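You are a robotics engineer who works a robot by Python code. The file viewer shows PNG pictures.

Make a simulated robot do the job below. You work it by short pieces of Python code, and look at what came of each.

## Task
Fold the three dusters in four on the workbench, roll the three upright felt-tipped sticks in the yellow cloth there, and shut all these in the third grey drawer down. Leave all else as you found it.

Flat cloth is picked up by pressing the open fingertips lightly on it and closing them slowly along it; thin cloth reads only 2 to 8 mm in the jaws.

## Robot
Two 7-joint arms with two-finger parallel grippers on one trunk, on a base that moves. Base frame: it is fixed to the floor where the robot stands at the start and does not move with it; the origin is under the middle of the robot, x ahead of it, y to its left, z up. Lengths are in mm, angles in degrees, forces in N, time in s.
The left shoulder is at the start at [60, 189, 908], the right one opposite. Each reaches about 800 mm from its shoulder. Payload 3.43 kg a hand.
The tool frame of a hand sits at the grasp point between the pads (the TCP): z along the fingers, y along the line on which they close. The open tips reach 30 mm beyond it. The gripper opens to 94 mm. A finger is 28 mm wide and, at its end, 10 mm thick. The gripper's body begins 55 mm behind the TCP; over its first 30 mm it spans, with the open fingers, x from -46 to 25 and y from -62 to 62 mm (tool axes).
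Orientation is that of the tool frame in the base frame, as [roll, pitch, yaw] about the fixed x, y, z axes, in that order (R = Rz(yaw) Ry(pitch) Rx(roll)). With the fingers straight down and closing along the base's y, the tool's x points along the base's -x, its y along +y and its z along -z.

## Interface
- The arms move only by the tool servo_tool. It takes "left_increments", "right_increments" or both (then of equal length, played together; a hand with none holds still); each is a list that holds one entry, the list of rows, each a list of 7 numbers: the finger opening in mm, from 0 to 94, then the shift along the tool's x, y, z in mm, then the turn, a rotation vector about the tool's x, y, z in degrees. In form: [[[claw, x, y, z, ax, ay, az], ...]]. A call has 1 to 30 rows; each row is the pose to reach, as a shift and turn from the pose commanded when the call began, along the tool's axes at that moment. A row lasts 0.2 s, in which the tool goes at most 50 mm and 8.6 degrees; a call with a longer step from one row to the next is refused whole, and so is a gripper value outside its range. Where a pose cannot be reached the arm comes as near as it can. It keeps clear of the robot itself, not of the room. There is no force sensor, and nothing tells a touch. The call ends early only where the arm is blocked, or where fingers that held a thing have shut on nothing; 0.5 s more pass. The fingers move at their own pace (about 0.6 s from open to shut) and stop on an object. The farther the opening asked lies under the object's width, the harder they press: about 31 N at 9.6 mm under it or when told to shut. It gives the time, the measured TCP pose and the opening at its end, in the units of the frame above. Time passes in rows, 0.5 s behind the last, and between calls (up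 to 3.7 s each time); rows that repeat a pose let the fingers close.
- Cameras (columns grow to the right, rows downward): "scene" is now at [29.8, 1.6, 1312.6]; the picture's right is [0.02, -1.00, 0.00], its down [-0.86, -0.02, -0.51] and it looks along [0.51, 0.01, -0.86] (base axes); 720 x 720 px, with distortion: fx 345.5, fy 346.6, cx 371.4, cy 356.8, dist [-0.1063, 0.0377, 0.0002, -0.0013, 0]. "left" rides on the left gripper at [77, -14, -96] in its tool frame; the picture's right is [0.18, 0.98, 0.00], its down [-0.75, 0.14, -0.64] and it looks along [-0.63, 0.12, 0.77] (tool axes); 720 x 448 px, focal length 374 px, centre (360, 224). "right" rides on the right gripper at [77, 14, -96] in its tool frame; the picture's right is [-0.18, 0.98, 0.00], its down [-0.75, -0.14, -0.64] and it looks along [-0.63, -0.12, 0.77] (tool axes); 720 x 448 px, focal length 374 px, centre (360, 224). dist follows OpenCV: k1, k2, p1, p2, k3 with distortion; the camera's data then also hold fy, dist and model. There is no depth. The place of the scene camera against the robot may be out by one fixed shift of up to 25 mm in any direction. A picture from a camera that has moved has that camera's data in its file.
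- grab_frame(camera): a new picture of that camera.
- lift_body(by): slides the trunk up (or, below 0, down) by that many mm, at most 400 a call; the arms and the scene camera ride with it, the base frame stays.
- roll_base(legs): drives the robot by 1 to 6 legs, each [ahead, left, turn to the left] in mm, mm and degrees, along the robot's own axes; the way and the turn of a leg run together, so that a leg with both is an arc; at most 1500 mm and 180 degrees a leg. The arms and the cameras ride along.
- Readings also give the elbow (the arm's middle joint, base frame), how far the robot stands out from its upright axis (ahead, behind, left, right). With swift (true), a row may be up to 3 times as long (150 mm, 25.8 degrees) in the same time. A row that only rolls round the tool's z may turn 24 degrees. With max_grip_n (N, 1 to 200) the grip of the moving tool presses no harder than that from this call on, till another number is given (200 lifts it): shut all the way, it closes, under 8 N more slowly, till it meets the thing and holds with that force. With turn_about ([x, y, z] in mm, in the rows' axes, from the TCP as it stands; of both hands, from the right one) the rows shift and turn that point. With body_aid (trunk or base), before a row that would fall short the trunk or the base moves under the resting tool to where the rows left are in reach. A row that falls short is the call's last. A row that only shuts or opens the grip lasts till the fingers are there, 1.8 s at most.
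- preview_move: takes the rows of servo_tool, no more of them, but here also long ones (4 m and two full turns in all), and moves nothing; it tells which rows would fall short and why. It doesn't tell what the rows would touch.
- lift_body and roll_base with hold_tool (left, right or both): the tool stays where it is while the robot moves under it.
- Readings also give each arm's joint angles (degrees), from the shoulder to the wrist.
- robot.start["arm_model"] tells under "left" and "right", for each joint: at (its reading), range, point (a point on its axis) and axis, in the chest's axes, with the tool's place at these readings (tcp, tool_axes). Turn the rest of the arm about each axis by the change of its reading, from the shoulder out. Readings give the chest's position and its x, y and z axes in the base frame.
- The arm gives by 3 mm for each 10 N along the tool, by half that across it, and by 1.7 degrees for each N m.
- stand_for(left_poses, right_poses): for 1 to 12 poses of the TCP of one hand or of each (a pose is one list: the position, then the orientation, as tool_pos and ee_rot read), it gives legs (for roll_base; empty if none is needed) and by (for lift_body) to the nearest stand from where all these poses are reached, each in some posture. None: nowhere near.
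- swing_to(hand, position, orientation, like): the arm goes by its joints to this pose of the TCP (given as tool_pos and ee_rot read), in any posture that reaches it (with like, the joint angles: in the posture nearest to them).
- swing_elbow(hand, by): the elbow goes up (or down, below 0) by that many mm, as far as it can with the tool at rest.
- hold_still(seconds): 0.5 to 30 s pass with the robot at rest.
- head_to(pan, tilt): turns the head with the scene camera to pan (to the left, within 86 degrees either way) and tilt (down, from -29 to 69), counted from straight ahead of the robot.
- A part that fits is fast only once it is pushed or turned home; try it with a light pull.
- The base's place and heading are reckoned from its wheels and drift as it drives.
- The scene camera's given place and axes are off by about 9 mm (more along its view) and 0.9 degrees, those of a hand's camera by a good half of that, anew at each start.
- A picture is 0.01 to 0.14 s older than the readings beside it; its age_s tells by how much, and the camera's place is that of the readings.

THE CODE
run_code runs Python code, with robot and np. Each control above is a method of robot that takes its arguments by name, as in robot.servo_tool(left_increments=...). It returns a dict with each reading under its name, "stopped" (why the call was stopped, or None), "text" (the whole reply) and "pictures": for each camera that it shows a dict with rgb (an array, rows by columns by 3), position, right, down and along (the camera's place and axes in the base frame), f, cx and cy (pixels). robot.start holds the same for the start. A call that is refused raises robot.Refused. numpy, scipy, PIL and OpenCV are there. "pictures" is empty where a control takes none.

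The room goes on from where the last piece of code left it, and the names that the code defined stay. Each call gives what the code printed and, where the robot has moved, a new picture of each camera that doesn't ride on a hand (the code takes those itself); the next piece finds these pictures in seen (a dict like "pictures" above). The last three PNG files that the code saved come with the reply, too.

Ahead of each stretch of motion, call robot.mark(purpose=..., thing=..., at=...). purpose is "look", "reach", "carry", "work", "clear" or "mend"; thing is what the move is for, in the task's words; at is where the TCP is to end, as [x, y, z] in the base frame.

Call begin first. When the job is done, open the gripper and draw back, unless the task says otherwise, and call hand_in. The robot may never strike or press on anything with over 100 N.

Request:
begin()

```text
The code runs in /workdir/runs/start0.
time: 0.0
left_tool_pos: [489.7, 193.2, 541.9]
left_ee_rot: [-180.0, -0.4, 179.9]
left_opening: 94.0
left_joint angles: [0.6, 56.1, 25.8, 75.6, 0.0, 22.7, -0.6]
left_elbow: [354.2, 191.9, 985.0]
right_tool_pos: [346.0, -227.6, 546.1]
right_ee_rot: [180.0, 0.0, 179.7]
right_opening: 94.0
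right_joint angles: [7.8, 42.9, 34.7, 106.3, -0.1, -4.0, -7.4]
right_elbow: [327.9, -224.8, 1024.9]
trunk travel left (down, up): [-480.0, 510.0]
robot x, y, heading: [-2.9, -0.8, 0.1]
stands out: [540.0, 230.0, 260.0, 290.0]
chest position: [2.1, 0.1, 907.7]
chest axes: [[1.0, 0.0, -0.0023], [0.0, 1.0, 0.0], [0.0023, 0.0, 1.0]]
head pan, tilt: [1.0, 59.2]
at 0 s; pictures: scene
```

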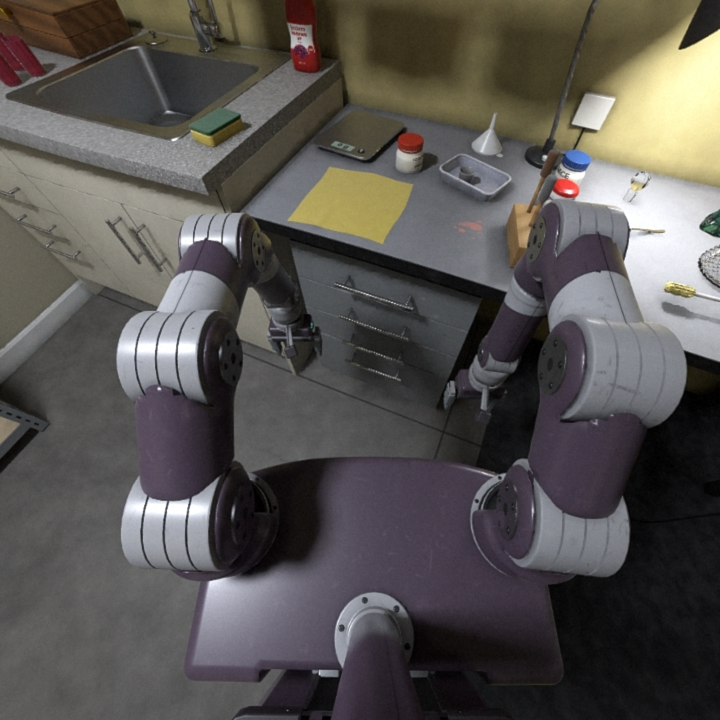

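```python
import json
from PIL import Image
print(robot.start.keys())
for k,v in robot.start.items():
    if k not in('pictures',): print(k, v)
print({k:(v if k!='rgb' else v.shape) for k,v in robot.start['pictures']['scene'].items()})
for c in ['left','right','scene']:
    r=robot.grab_frame(camera=c)
    p=r['pictures'][c]
    print({k:(v if k!='rgb' else v.shape) for k,v in p.items()})
    im=Image.fromarray(p['rgb'])
    if c=='scene': im=im.resize((1440,1440),Image.LANCZOS)
    im.save(c+'.png')
print([m for m in dir(robot) if not m.startswith('_')])
```

```text
dict_keys(['stopped', 'text', 'time', 'left_tool_pos', 'left_ee_rot', 'left_opening', 'left_joint angles', 'left_elbow', 'right_tool_pos', 'right_ee_rot', 'right_opening', 'right_joint angles', 'right_elbow', 'trunk travel left (down, up)', 'robot x, y, heading', 'stands out', 'chest position', 'chest axes', 'head pan, tilt', 'pictures', 'arm_model'])
stopped None
text time: 0.0
left_tool_pos: [489.7, 193.2, 541.9]
left_ee_rot: [-180.0, -0.4, 179.9]
left_opening: 94.0
left_joint angles: [0.6, 56.1, 25.8, 75.6, 0.0, 22.7, -0.6]
left_elbow: [354.2, 191.9, 985.0]
right_tool_pos: [346.0, -227.6, 546.1]
right_ee_rot: [180.0, 0.0, 179.7]
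right_opening: 94.0
right_joint angles: [7.8, 42.9, 34.7, 106.3, -0.1, -4.0, -7.4]
right_elbow: [327.9, -224.8, 1024.9]
trunk travel left (down, up): [-480.0, 510.0]
robot x, y, heading: [-2.9, -0.8, 0.1]
stands out: [540.0, 230.0, 260.0, 290.0]
chest position: [2.1, 0.1, 907.7]
chest axes: [[1.0, 0.0, -0.0023], [0.0, 1.0, 0.0], [0.0023, 0.0, 1.0]]
head pan, tilt: [1.0, 59.2]
time 0.0
left_tool_pos [489.7, 193.2, 541.9]
left_ee_rot [-180.0, -0.4, 179.9]
left_opening 94.0
left_joint angles [0.6, 56.1, 25.8, 75.6, 0.0, 22.7, -0.6]
left_elbow [354.2, 191.9, 985.0]
right_tool_pos [346.0, -227.6, 546.1]
right_ee_rot [180.0, 0.0, 179.7]
right_opening 94.0
right_joint angles [7.8, 42.9, 34.7, 106.3, -0.1, -4.0, -7.4]
right_elbow [327.9, -224.8, 1024.9]
trunk travel left (down, up) [-480.0, 510.0]
robot x, y, heading [-2.9, -0.8, 0.1]
stands out [540.0, 230.0, 260.0, 290.0]
chest position [2.1, 0.1, 907.7]
chest axes [[1.0, 0.0, -0.0023], [0.0, 1.0, 0.0], [0.0023, 0.0, 1.0]]
head pan, tilt [1.0, 59.2]
arm_model {'left': {'at': [0.57, 56.06, 25.8, 75.62, -0.03, 22.74, -0.63], 'range': [[-129.0, 129.0], [-18.0, 155.0], [-26.0, 95.0], [2.0, 147.0], [-164.0, 164.0], [-115.0, 55.0], [-172.0, 172.0]], 'point': [[58.2, 188.8, -99.5], [58.0, 188.8, 0.5], [189.5, 190.1, 89.5], [351.5, 191.7, 78.0], [416.9, 192.4, 11.4], [487.7, 193.1, -158.3], [487.6, 193.1, -228.3]], 'axis': [[-0.0023, 0.0, 1.0], [-0.0099, 1.0, 0.0], [-0.0099, 1.0, 0.0], [-0.0099, 1.0, 0.0], [-0.385, -0.0038, 0.9229], [-0.0094, 1.0, 0.0002], [0.0017, -0.0002, 1.0]], 'slides': [False, False, False, False, False, False, False], 'tcp': [487.3, 193.1, -363.3], 'tool_axes': [[-1.0, 0.0015, 0.0017], [0.0015, 1.0, 0.0002], [-0.0017, 0.0002, -1.0]]}, 'right': {'at': [7.75, 42.93, 34.67, 106.27, -0.1, -4.03, -7.36], 'range': [[-129.0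, 129.0], [-18.0, 155.0], [-26.0, 95.0], [2.0, 147.0], [-164.0, 164.0], [-115.0, 55.0], [-172.0, 172.0]], 'point': [[58.2, -188.9, -99.5], [58.0, -188.9, 0.5], [164.8, -203.4, 117.0], [325.8, -225.4, 117.6], [354.5, -229.2, 29.0], [342.7, -227.6, -154.6], [343.0, -227.6, -224.6]], 'axis': [[0.0023, 0.0, -1.0], [0.1349, 0.9909, 0.0003], [0.1349, 0.9909, 0.0003], [0.1349, 0.9909, 0.0003], [-0.0646, 0.0091, -0.9979], [0.1331, 0.9911, 0.0004], [0.0051, -0.0002, -1.0]], 'slides': [False, False, False, False, False, False, False], 'tcp': [343.7, -227.6, -359.6], 'tool_axes': [[-1.0, 0.005, -0.0051], [0.005, 1.0, -0.0002], [0.0051, -0.0002, -1.0]]}}
{'position': array([  29.8,    1.6, 1312.6]), 'right': array([ 0.0178, -0.9998,  0.    ]), 'down': array([-0.8601, -0.0153, -0.5099]), 'along': array([ 0.5098,  0.0091, -0.8603]), 'f': 345.5, 'cx': 371.4, 'cy': 356.8, 'fy': 346.6, 'dist': array([-0.1063,  0.0377,  0.0002, -0.0013,  0.    ]), 'model': 'radial', 'age_s': 0.048, 'rgb': (720, 720, 3)}
{'position': array([413.8, 179.6, 639.6]), 'right': array([-0.1833,  0.9831,  0.001 ]), 'down': array([0.7574, 0.1406, 0.6376]), 'along': array([ 0.6267,  0.1176, -0.7703]), 'f': 374.3, 'cx': 360.0, 'cy': 224.0, 'age_s': 0.047, 'rgb': (448, 720, 3)}
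{'position': array([ 269.5, -213.2,  642.8]), 'right': array([ 1.882e-01,  9.822e-01, -4.000e-04]), 'down': array([ 0.7523, -0.1439,  0.6429]), 'along': array([ 0.6314, -0.1213, -0.766 ]), 'f': 374.3, 'cx': 360.0, 'cy': 224.0, 'age_s': 0.029, 'rgb': (448, 720, 3)}
{'position': array([  29.8,    1.6, 1312.6]), 'right': array([ 0.0178, -0.9998,  0.    ]), 'down': array([-0.8601, -0.0153, -0.5099]), 'along': array([ 0.5098,  0.0091, -0.8603]), 'f': 345.5, 'cx': 371.4, 'cy': 356.8, 'fy': 346.6, 'dist': array([-0.1063,  0.0377,  0.0002, -0.0013,  0.    ]), 'model': 'radial', 'age_s': 0.048, 'rgb': (720, 720, 3)}
['Refused', 'start']
at 0 s; pictures: left.png, right.png, scene.png
```

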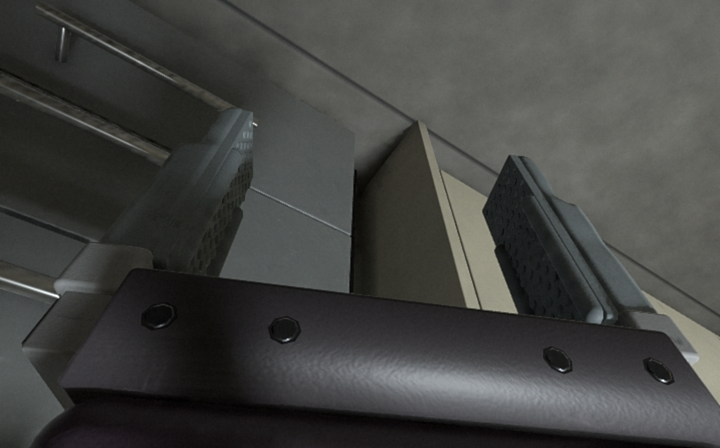

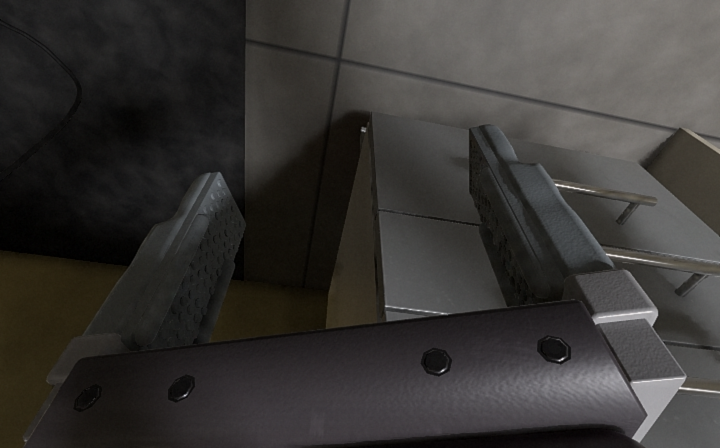

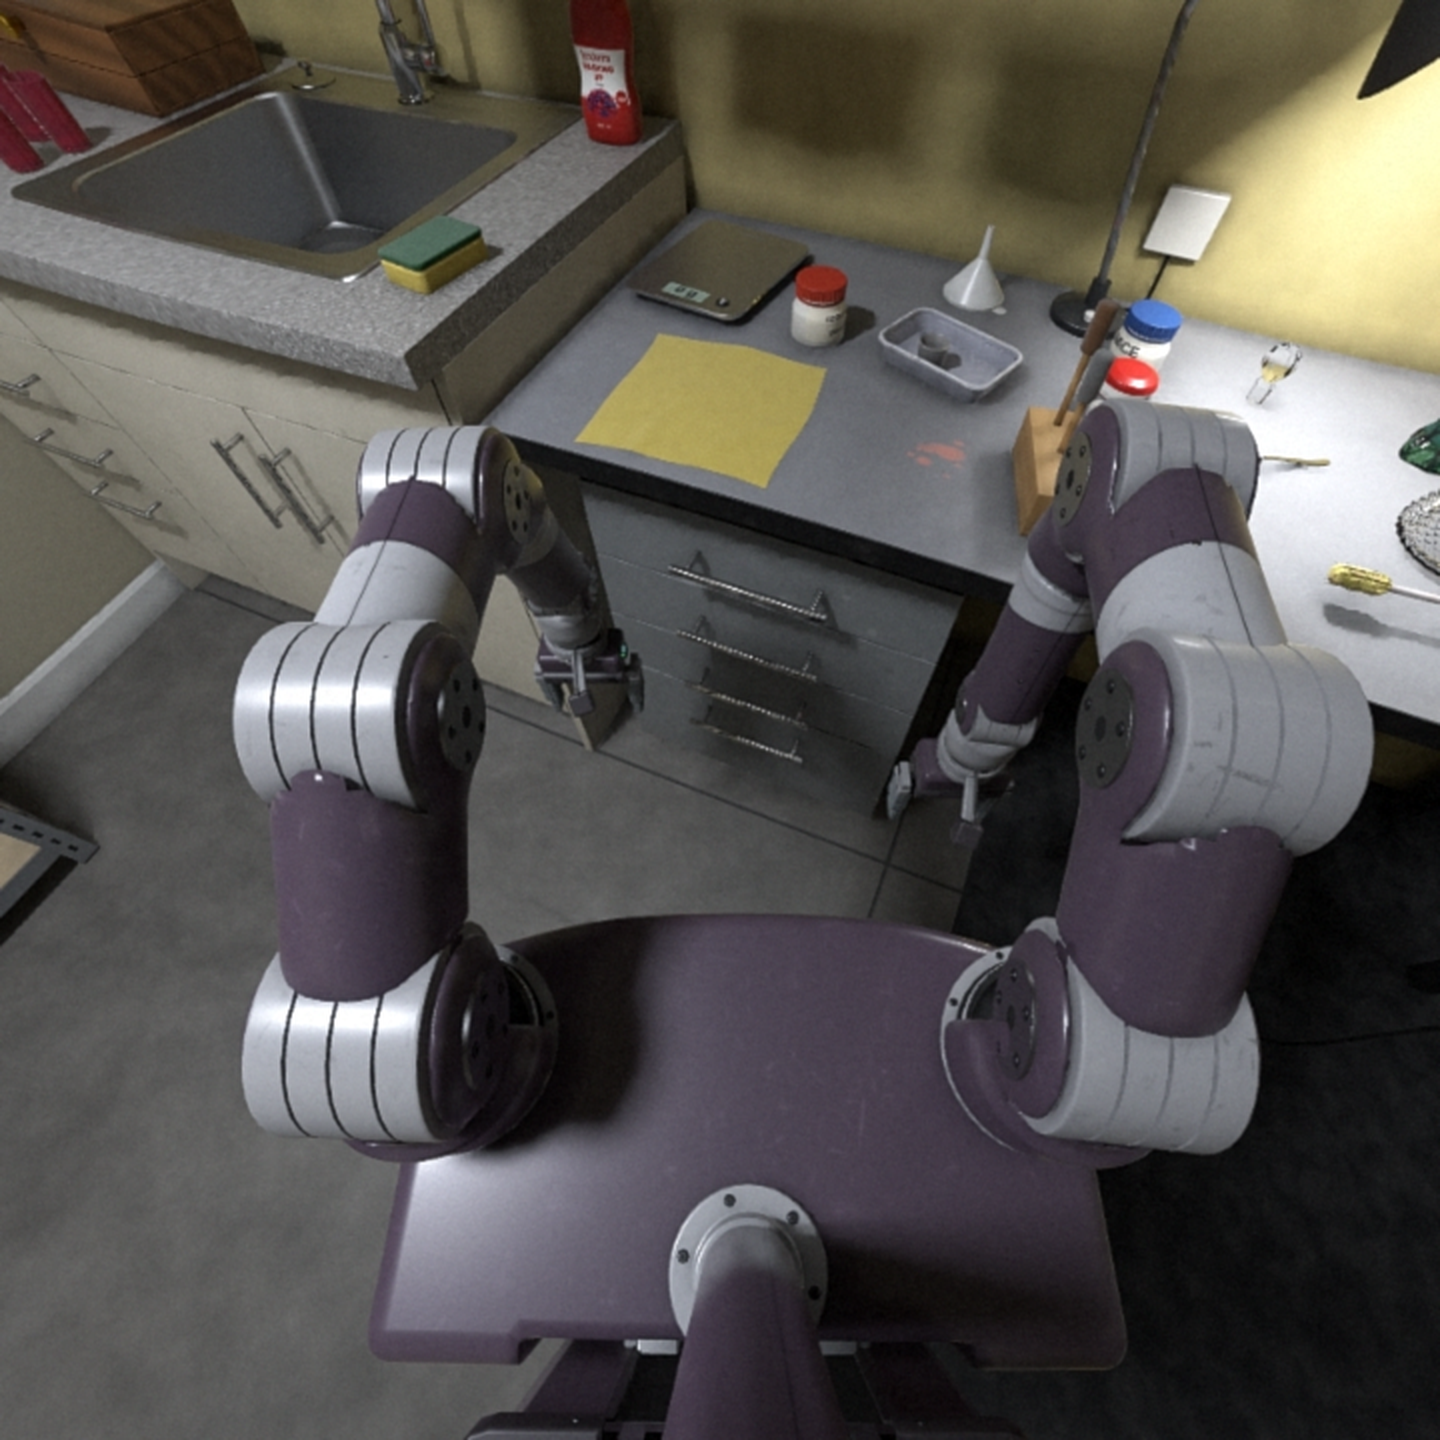

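```python
import cv2
from scipy.spatial.transform import Rotation as Rot
np.set_printoptions(precision=1,suppress=True)
PICS={}
def save(p,name,scale=1,crop=None):
    a=p['rgb'] if isinstance(p,dict) else p
    if crop is not None:
        x0,y0,x1,y1=crop; a=a[y0:y1,x0:x1]
    im=Image.fromarray(a)
    if scale!=1: im=im.resize((int(im.width*scale),int(im.height*scale)),Image.LANCZOS)
    im.save(name+'.png')
def snap(c,name=None,scale=1):
    p=robot.grab_frame(camera=c)['pictures'][c]
    if name:
        PICS[name]=p; save(p,name,scale)
    return p
def ray(p,u,v):
    if 'dist' in p:
        K=np.array([[p['f'],0,p['cx']],[0,p['fy'],p['cy']],[0,0,1]])
        x,y=cv2.undistortPointsIter(np.array([[[u,v]]],float),K,np.array(p['dist'],float),None,None,(3,50,1e-9))[0,0]
    else:
        x=(u-p['cx'])/p['f']; y=(v-p['cy'])/p['f']
    d=x*np.array(p['right'])+y*np.array(p['down'])+np.array(p['along'])
    return np.array(p['position'],float), d/np.linalg.norm(d)
def onz(p,u,v,z):
    o,d=ray(p,u,v); return o+d*(z-o[2])/d[2]
def proj(p,P):
    P=np.array(P,float)-p['position']
    x=P@p['right']/(P@p['along']); y=P@p['down']/(P@p['along'])
    if 'dist' in p:
        k1,k2,p1,p2,k3=p['dist']; r2=x*x+y*y; f=1+k1*r2+k2*r2*r2+k3*r2**3
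        x,y=x*f+2*p1*x*y+p2*(r2+2*x*x), y*f+p1*(r2+2*y*y)+2*p2*x*y
        return np.array([p['f']*x+p['cx'],p['fy']*y+p['cy']])
    return np.array([p['f']*x+p['cx'],p['f']*y+p['cy']])
def tri(obs):
    A=np.zeros((3,3));b=np.zeros(3);L=[]
    for p,u,v in obs:
        o,d=ray(p,u,v); M=np.eye(3)-np.outer(d,d); A+=M;b+=M@o;L.append((o,M))
    X=np.linalg.solve(A,b)
    return X,np.array([np.linalg.norm(M@(X-o)) for o,M in L])
PICS['s0']=robot.start['pictures']['scene']
robot.mark(purpose='look',thing='the three dusters and the workbench',at=[346,-228,546])
r=robot.head_to(pan=-55,tilt=35)
print(r['text'])
snap('scene','s1',2)
```

```text
time: 1.6
left_tool_pos: [489.9, 193.2, 542.1]
left_ee_rot: [-180.0, -0.4, 179.9]
left_opening: 94.0
left_joint angles: [0.6, 56.1, 25.8, 75.6, 0.0, 22.9, -0.6]
left_elbow: [354.2, 191.9, 985.0]
right_tool_pos: [345.6, -227.7, 546.4]
right_ee_rot: [180.0, 0.0, 179.7]
right_opening: 94.0
right_joint angles: [7.8, 42.9, 34.7, 106.3, 0.0, -4.0, -7.4]
right_elbow: [327.9, -224.8, 1024.9]
trunk travel left (down, up): [-480.0, 510.0]
robot x, y, heading: [-2.9, -0.8, 0.1]
stands out: [540.0, 230.0, 260.0, 290.0]
chest position: [2.1, 0.1, 907.7]
chest axes: [[1.0, 0.0, -0.0022], [0.0, 1.0, 0.0], [0.0022, 0.0, 1.0]]
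head pan, tilt: [-54.9, 35.0]
at 2 s; pictures: scene, s1.png
```

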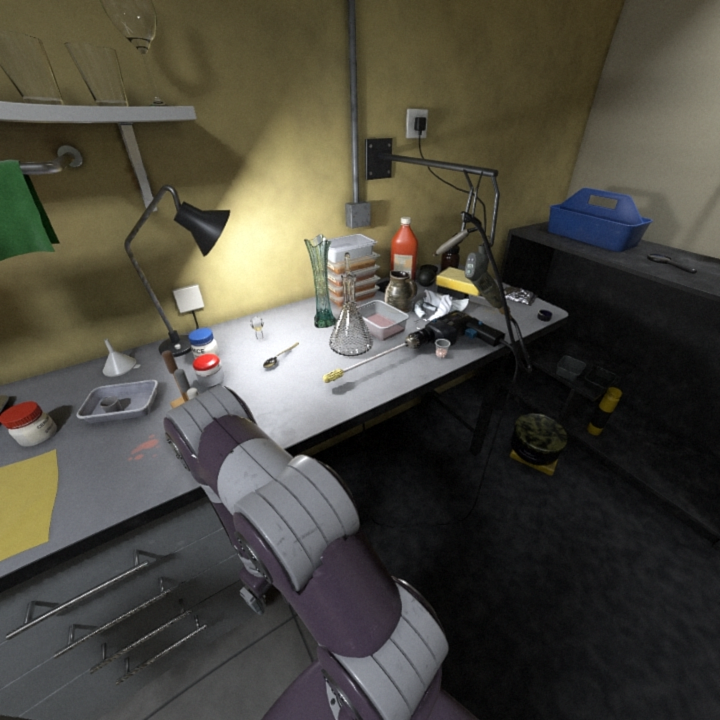

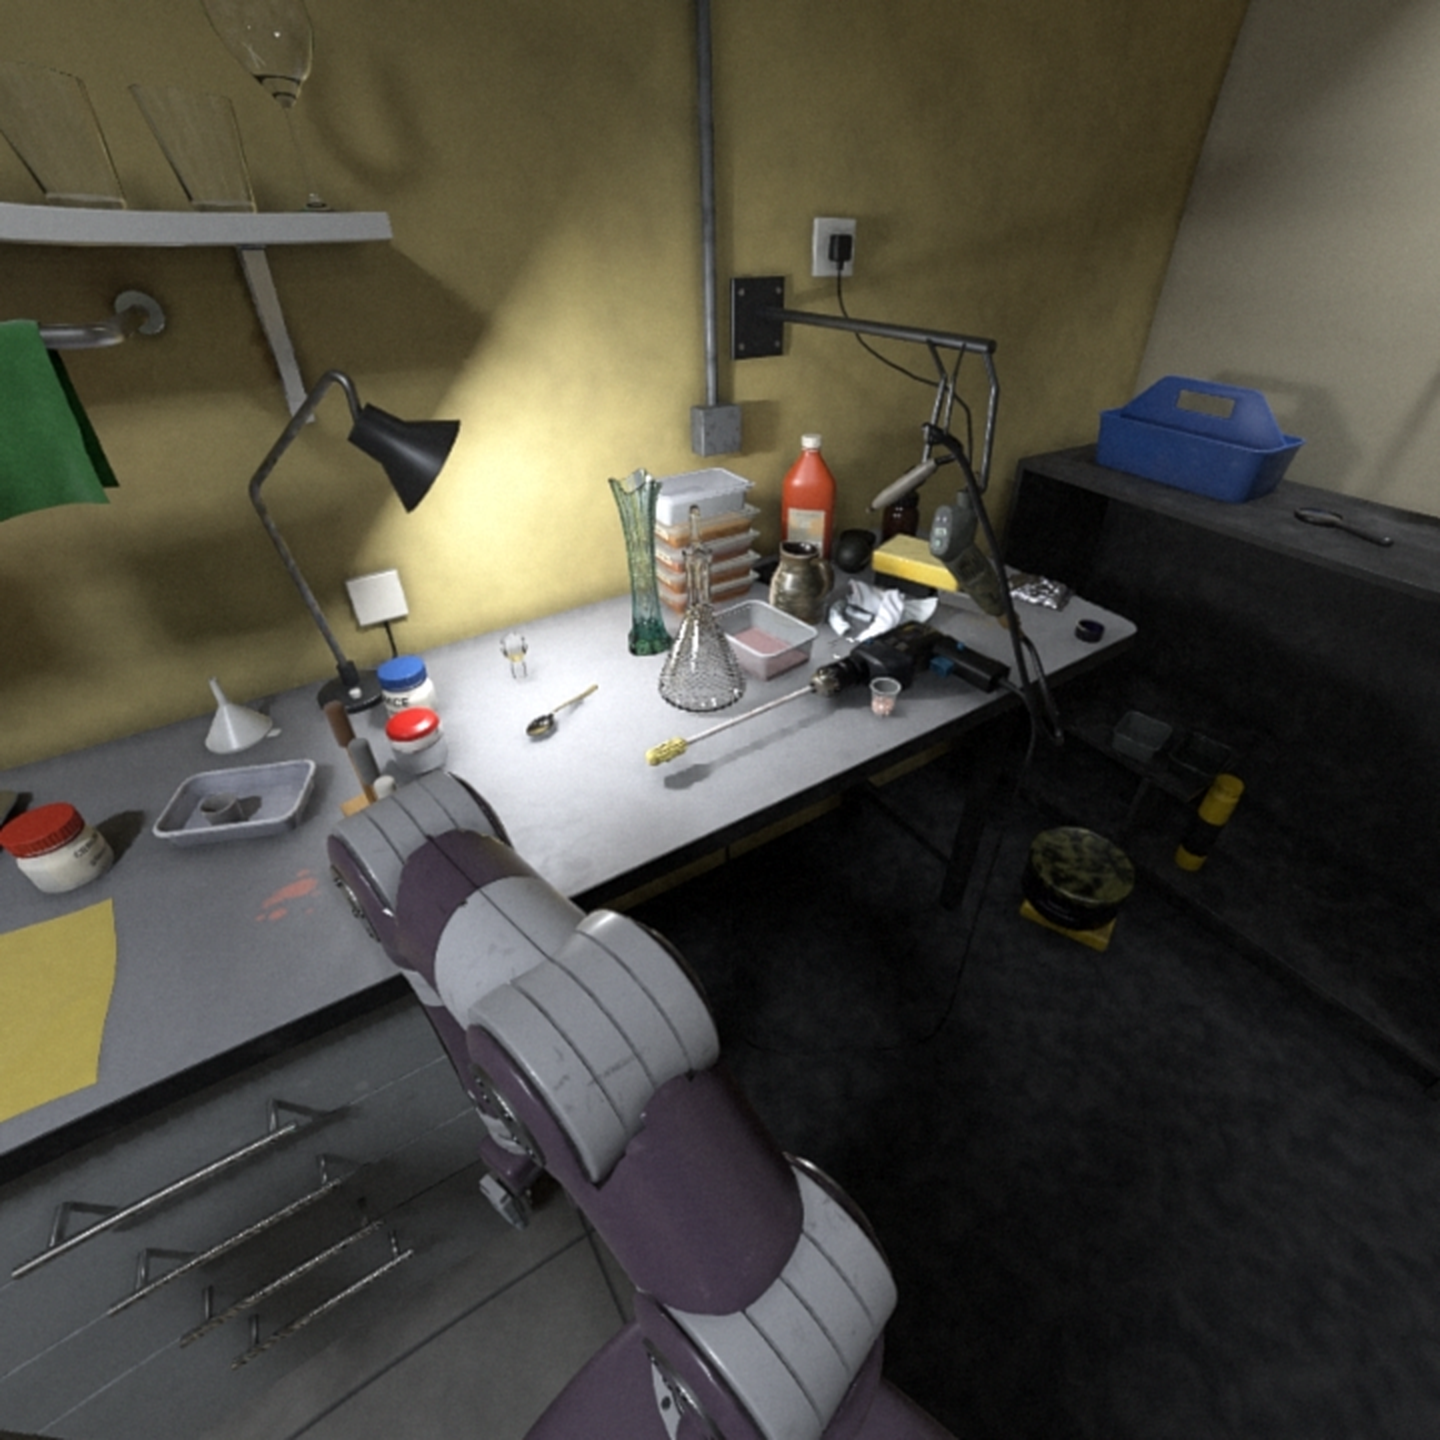

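```python
r=robot.head_to(pan=-5,tilt=20)
snap('scene','s2',2)
```

```text
at 3 s; pictures: scene, s2.png
```

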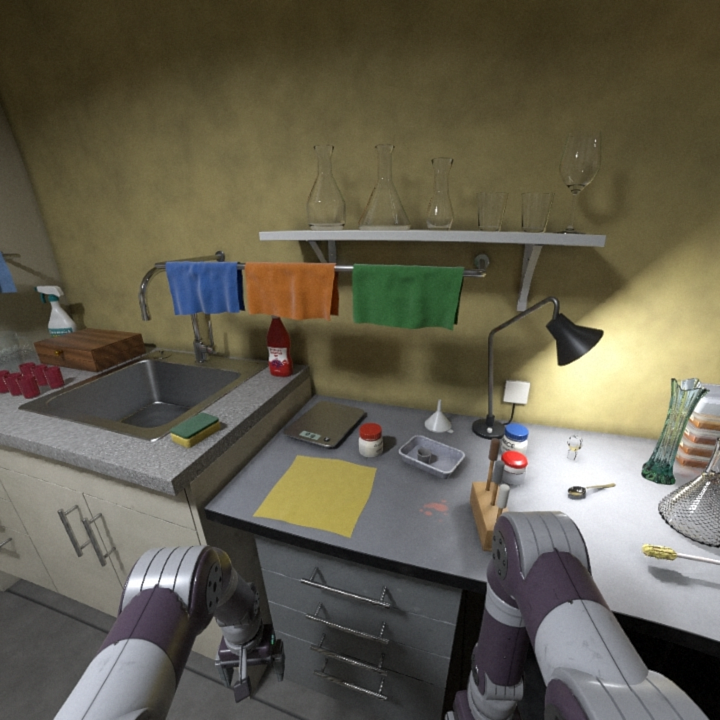

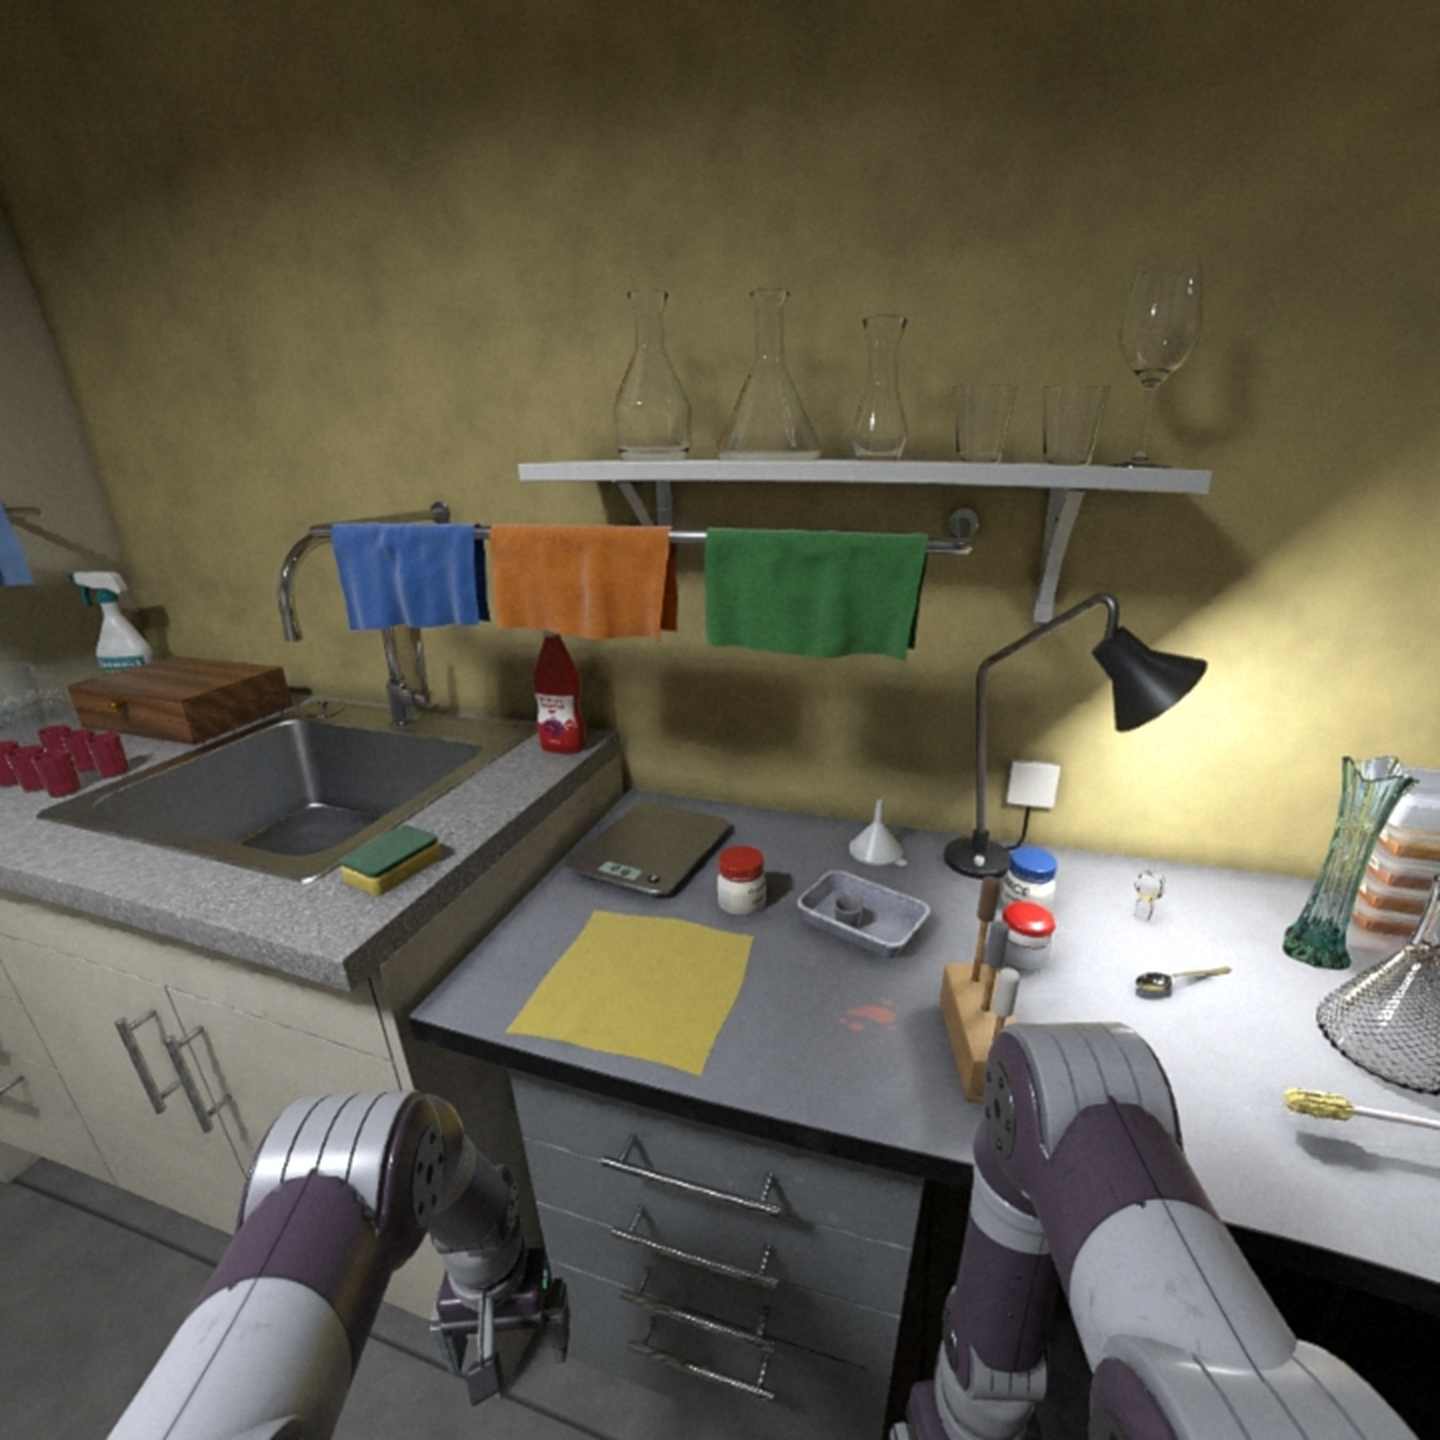

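```python
r=robot.head_to(pan=60,tilt=30)
snap('scene','s3',2)
```

```text
at 5 s; pictures: scene, s3.png
```

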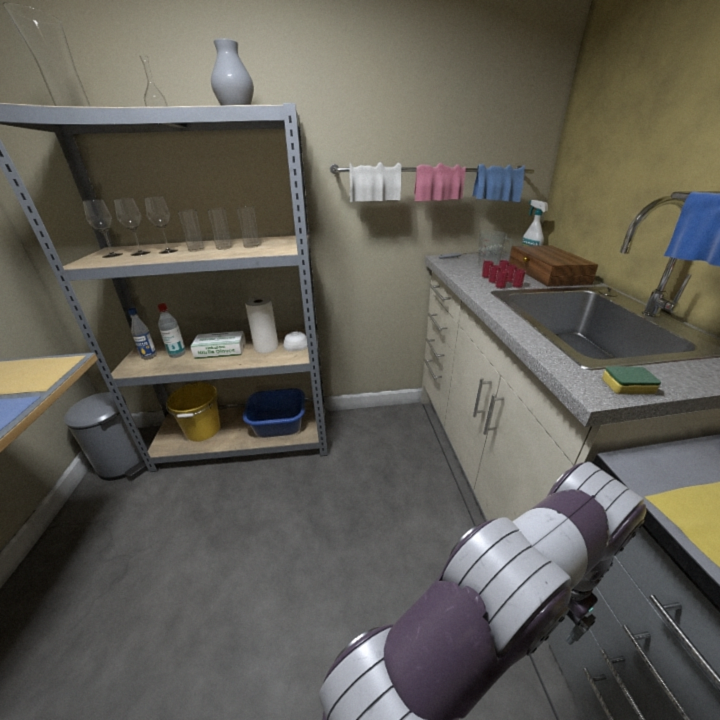

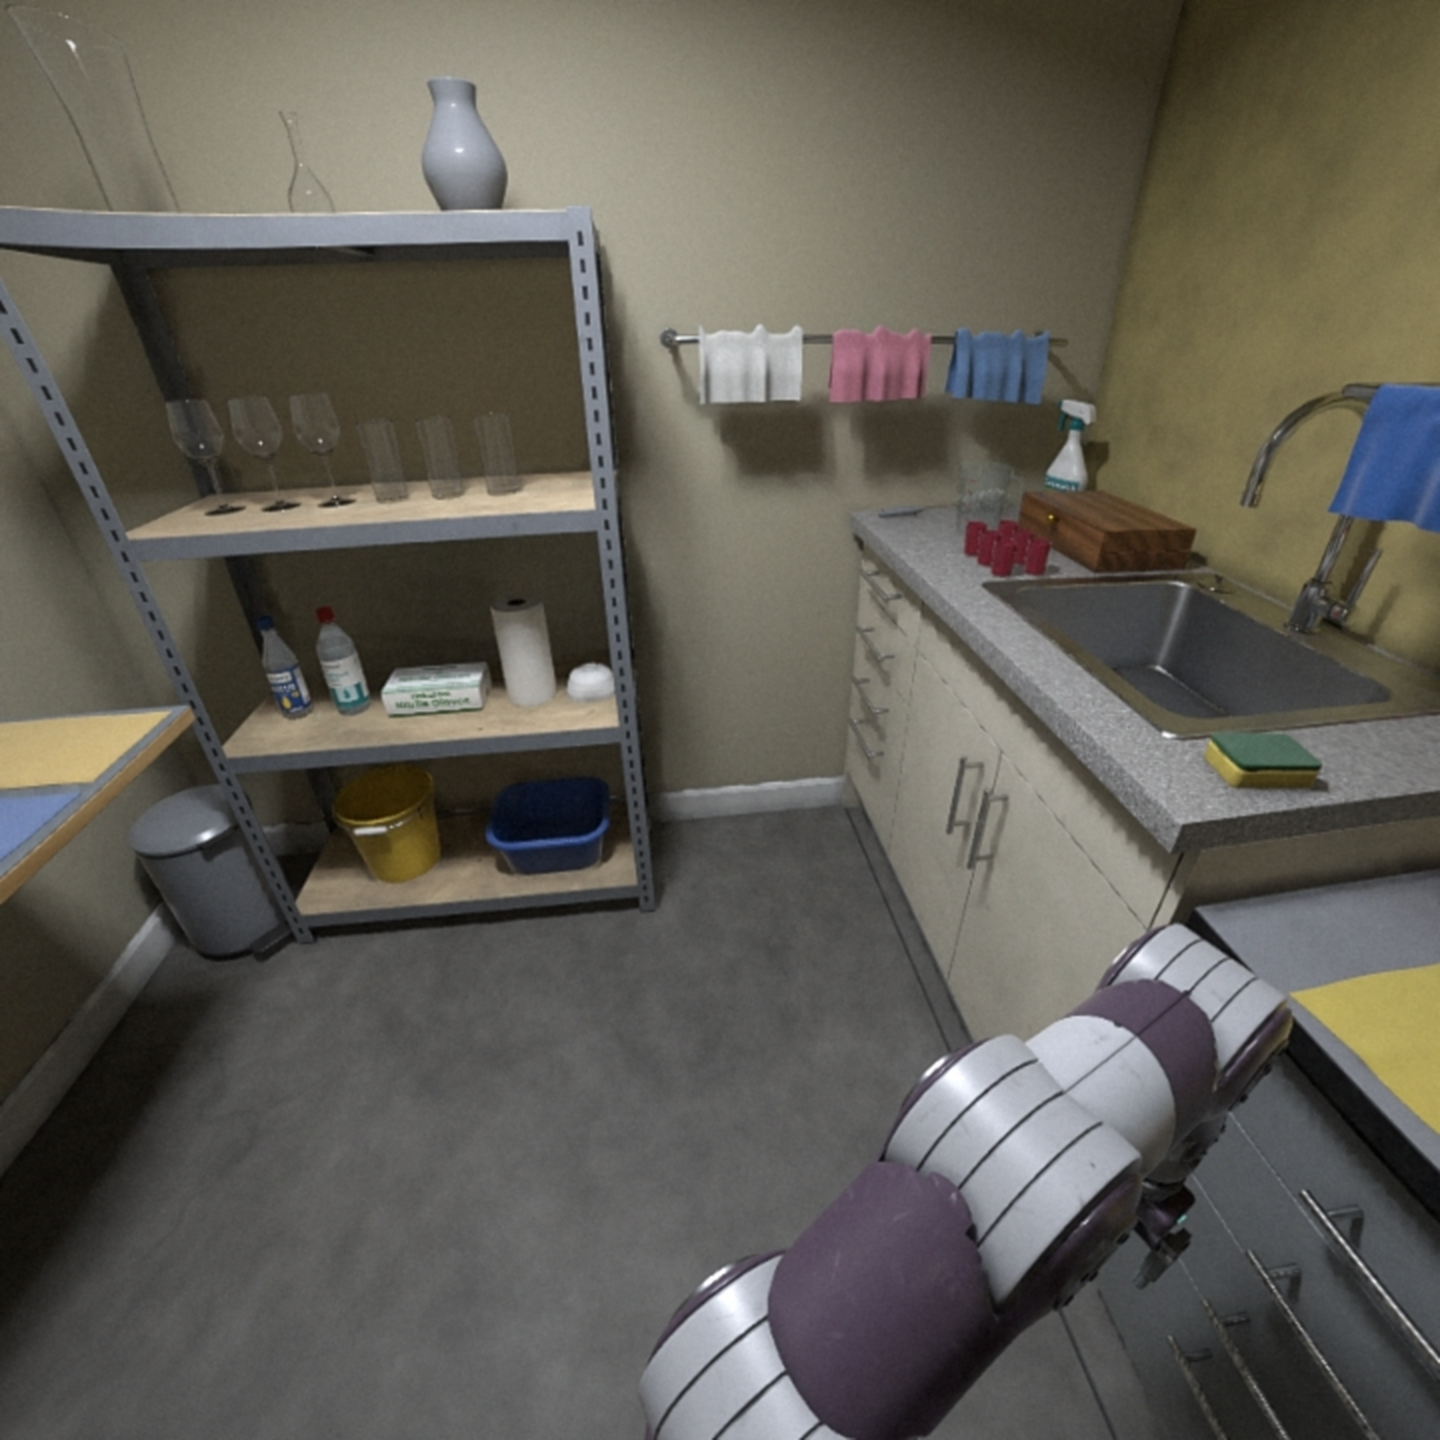

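```python
r=robot.head_to(pan=86,tilt=30)
p=snap('scene','s4',2)
save(PICS['s3'],'c3',5,(320,140,560,240))
save(PICS['s2'],'c2',4,(140,230,500,350))
```

```text
at 6 s; pictures: scene, s4.png, c3.png, c2.png
```

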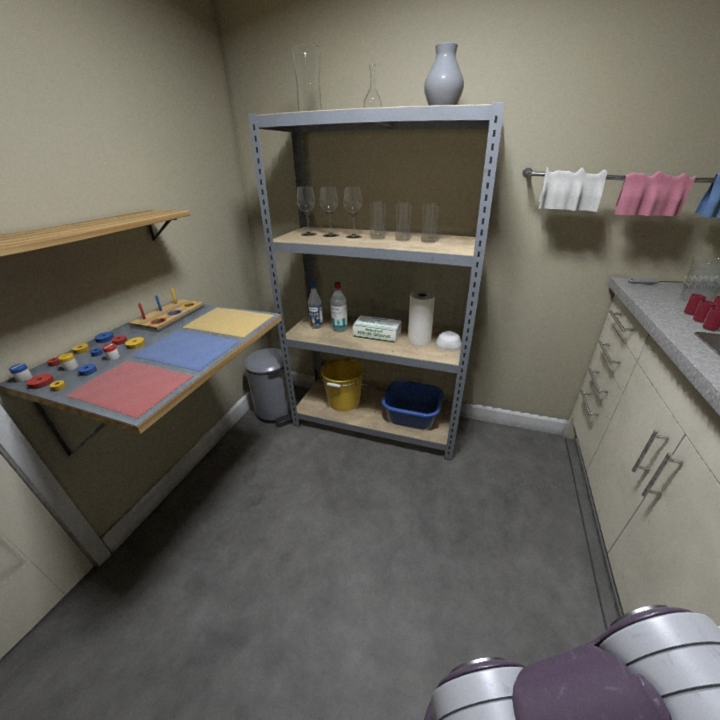

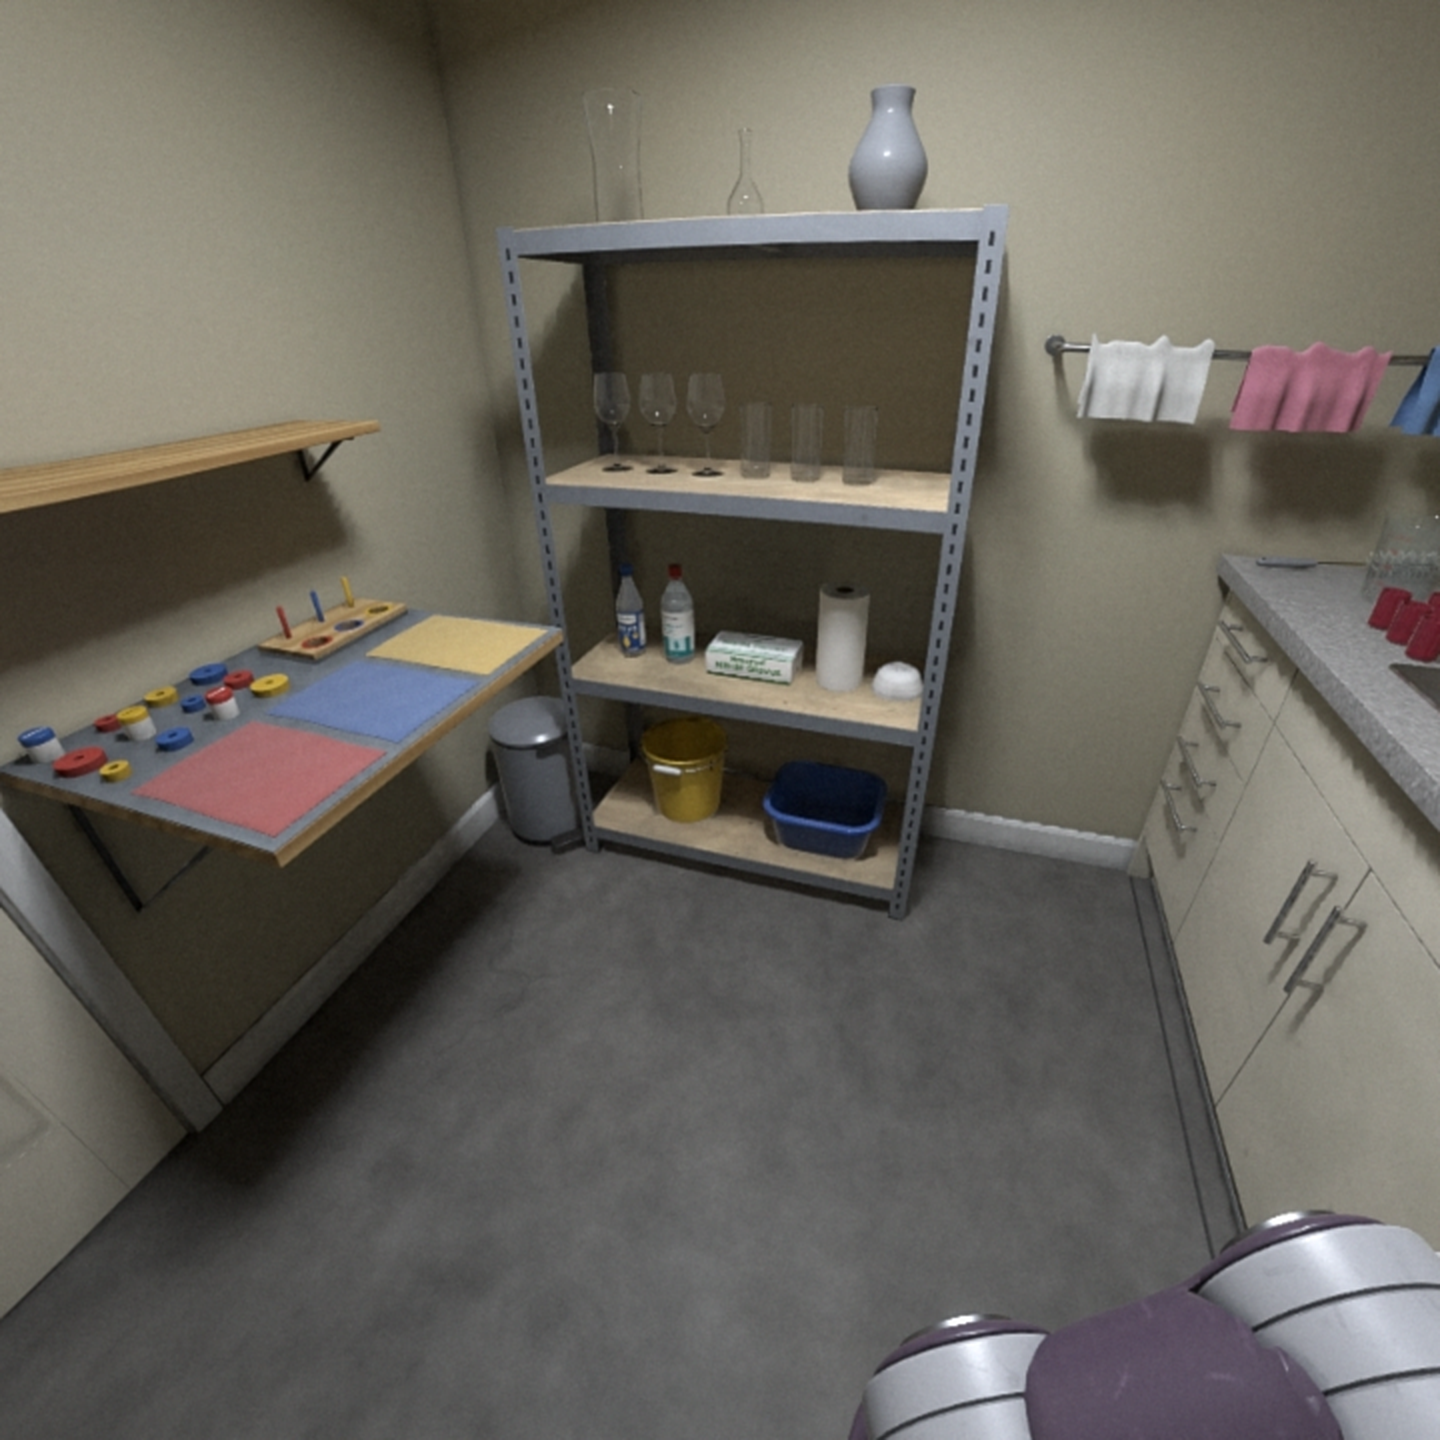

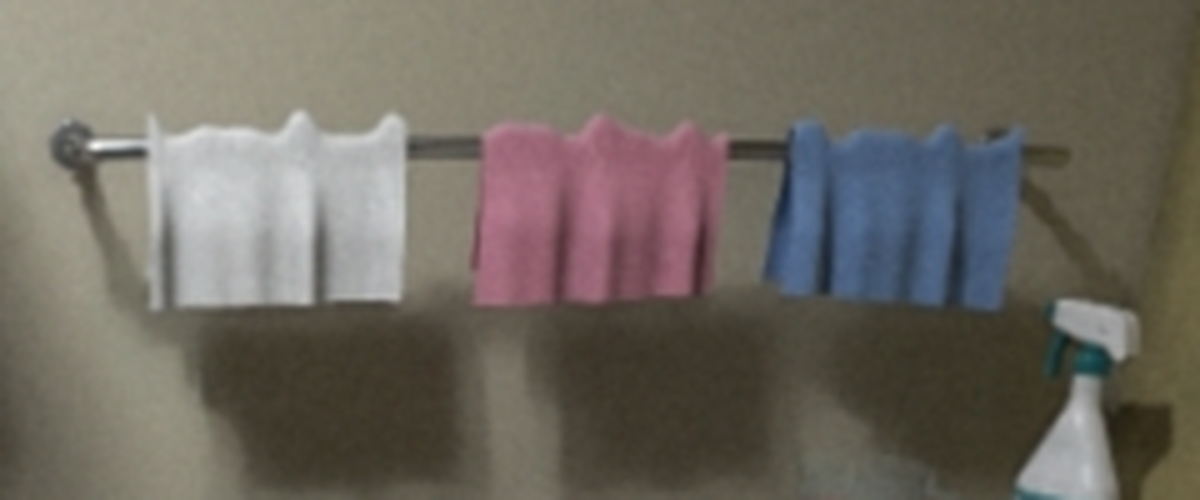

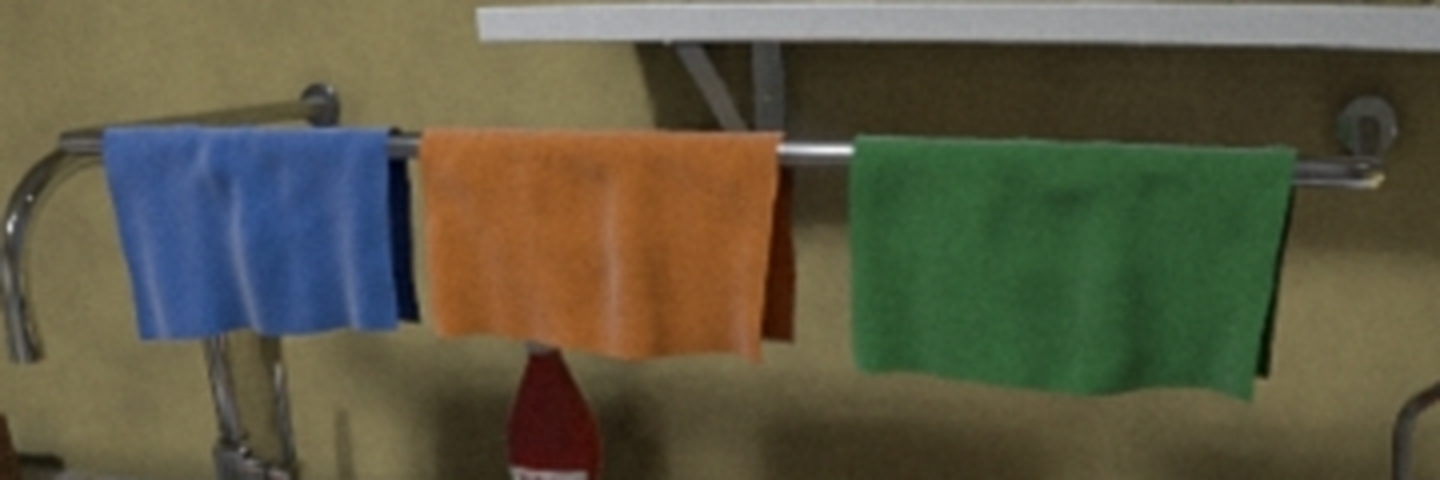

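```python
s0,s1,s2=PICS['s0'],PICS['s1'],PICS['s2']
for k in ['s0','s1','s2','s3','s4']: print(k,PICS[k]['position'])
# floor corner of drawer unit
print('drawer unit floor right', onz(s0,438,407,0), 'sink side floor',onz(s0,297,375,0))
for z in (700,750,800):
    print(z,[onz(s2,u/2,v/2,z) for u,v in [(411,1018),(975,1165),(1440,1285),(632,790),(1280,880)]])
save(s0,'c0',4,(220,130,560,430))
PICS['l0']=snap('left');PICS['r0']=snap('right')
```

```text
s0 [  29.8    1.6 1312.6]
s1 [  11.5  -97.3 1356.8]
s2 [  71.2  -11.4 1389.1]
s3 [   4.8  106.6 1367.2]
s4 [ -48.   122.9 1367.4]
drawer unit floor right [ 574.5 -261.3    0. ] sink side floor [711.2 333.8   0. ]
700 [array([803.1, 368.9, 700. ]), array([ 536.3, -301.5,  700. ]), array([ 385.3, -678.6,  700. ]), array([1469.5,  110.9,  700. ]), array([  982.2, -1073.8,   700. ])]
750 [array([750. , 341.3, 750. ]), array([ 502.6, -280.5,  750. ]), array([ 362.5, -630.2,  750. ]), array([1368.,  102.,  750.]), array([ 916.1, -996.7,  750. ])]
800 [array([696.9, 313.7, 800. ]), array([ 468.8, -259.4,  800. ]), array([ 339.7, -581.8,  800. ]), array([1266.6,   93.2,  800. ]), array([ 850. , -919.6,  800. ])]
at 6 s; pictures: c0.png
```

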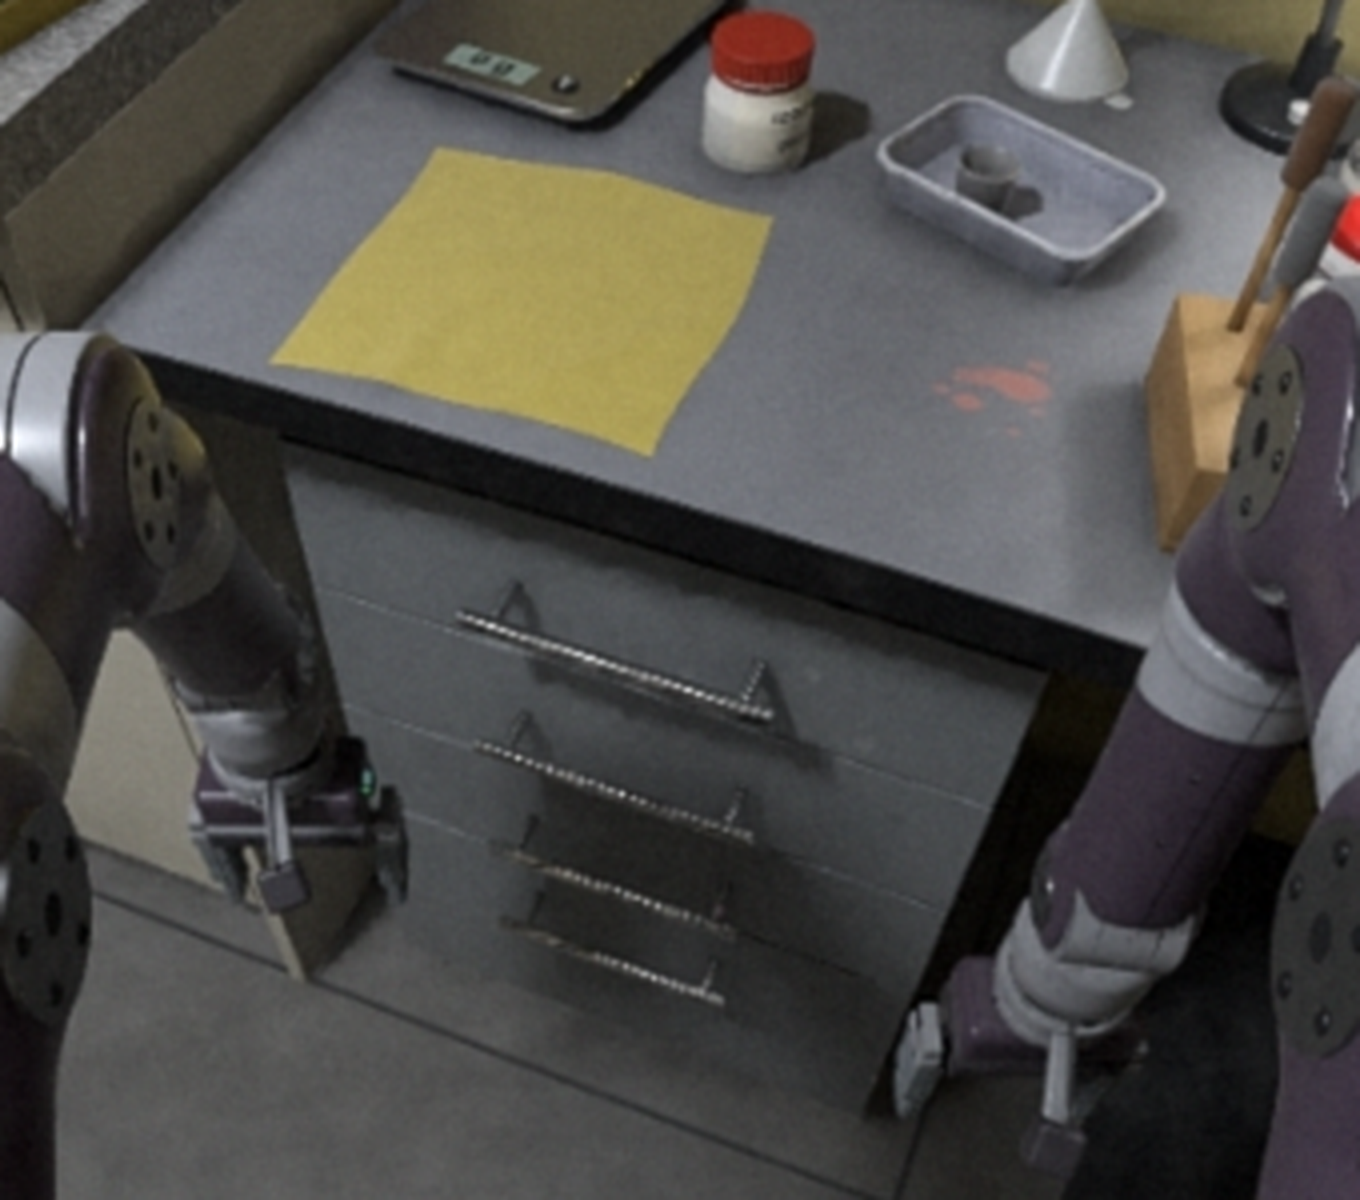

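```python
robot.mark(purpose='reach',thing='the three dusters on the rail',at=[346,-228,946])
r=robot.head_to(pan=-12,tilt=45)
PICS['s5']=r['pictures']['scene'] if 'scene' in r['pictures'] else snap('scene')
r=robot.lift_body(by=400)
print(r['text'])
p=snap('scene','s6',2)
save(PICS['s5'],'s5',2)
```

```text
time: 14.4
left_tool_pos: [490.3, 193.5, 941.1]
left_ee_rot: [-180.0, -0.4, 179.9]
left_opening: 94.0
left_joint angles: [0.6, 56.5, 24.0, 77.2, 0.0, 22.5, -0.7]
left_elbow: [354.8, 192.1, 1384.9]
right_tool_pos: [346.1, -227.1, 945.7]
right_ee_rot: [180.0, 0.0, 179.7]
right_opening: 94.0
right_joint angles: [7.7, 43.0, 33.9, 107.2, -0.1, -4.1, -7.3]
right_elbow: [328.1, -225.0, 1424.0]
trunk travel left (down, up): [-880.0, 110.0]
robot x, y, heading: [-2.9, -0.8, 0.1]
stands out: [540.0, 230.0, 260.0, 290.0]
chest position: [3.0, 0.3, 1305.1]
chest axes: [[1.0, 0.0, -0.0022], [0.0, 1.0, -0.0001], [0.0022, 0.0001, 1.0]]
head pan, tilt: [-11.9, 44.9]
at 14 s; pictures: scene, s6.png, s5.png
```

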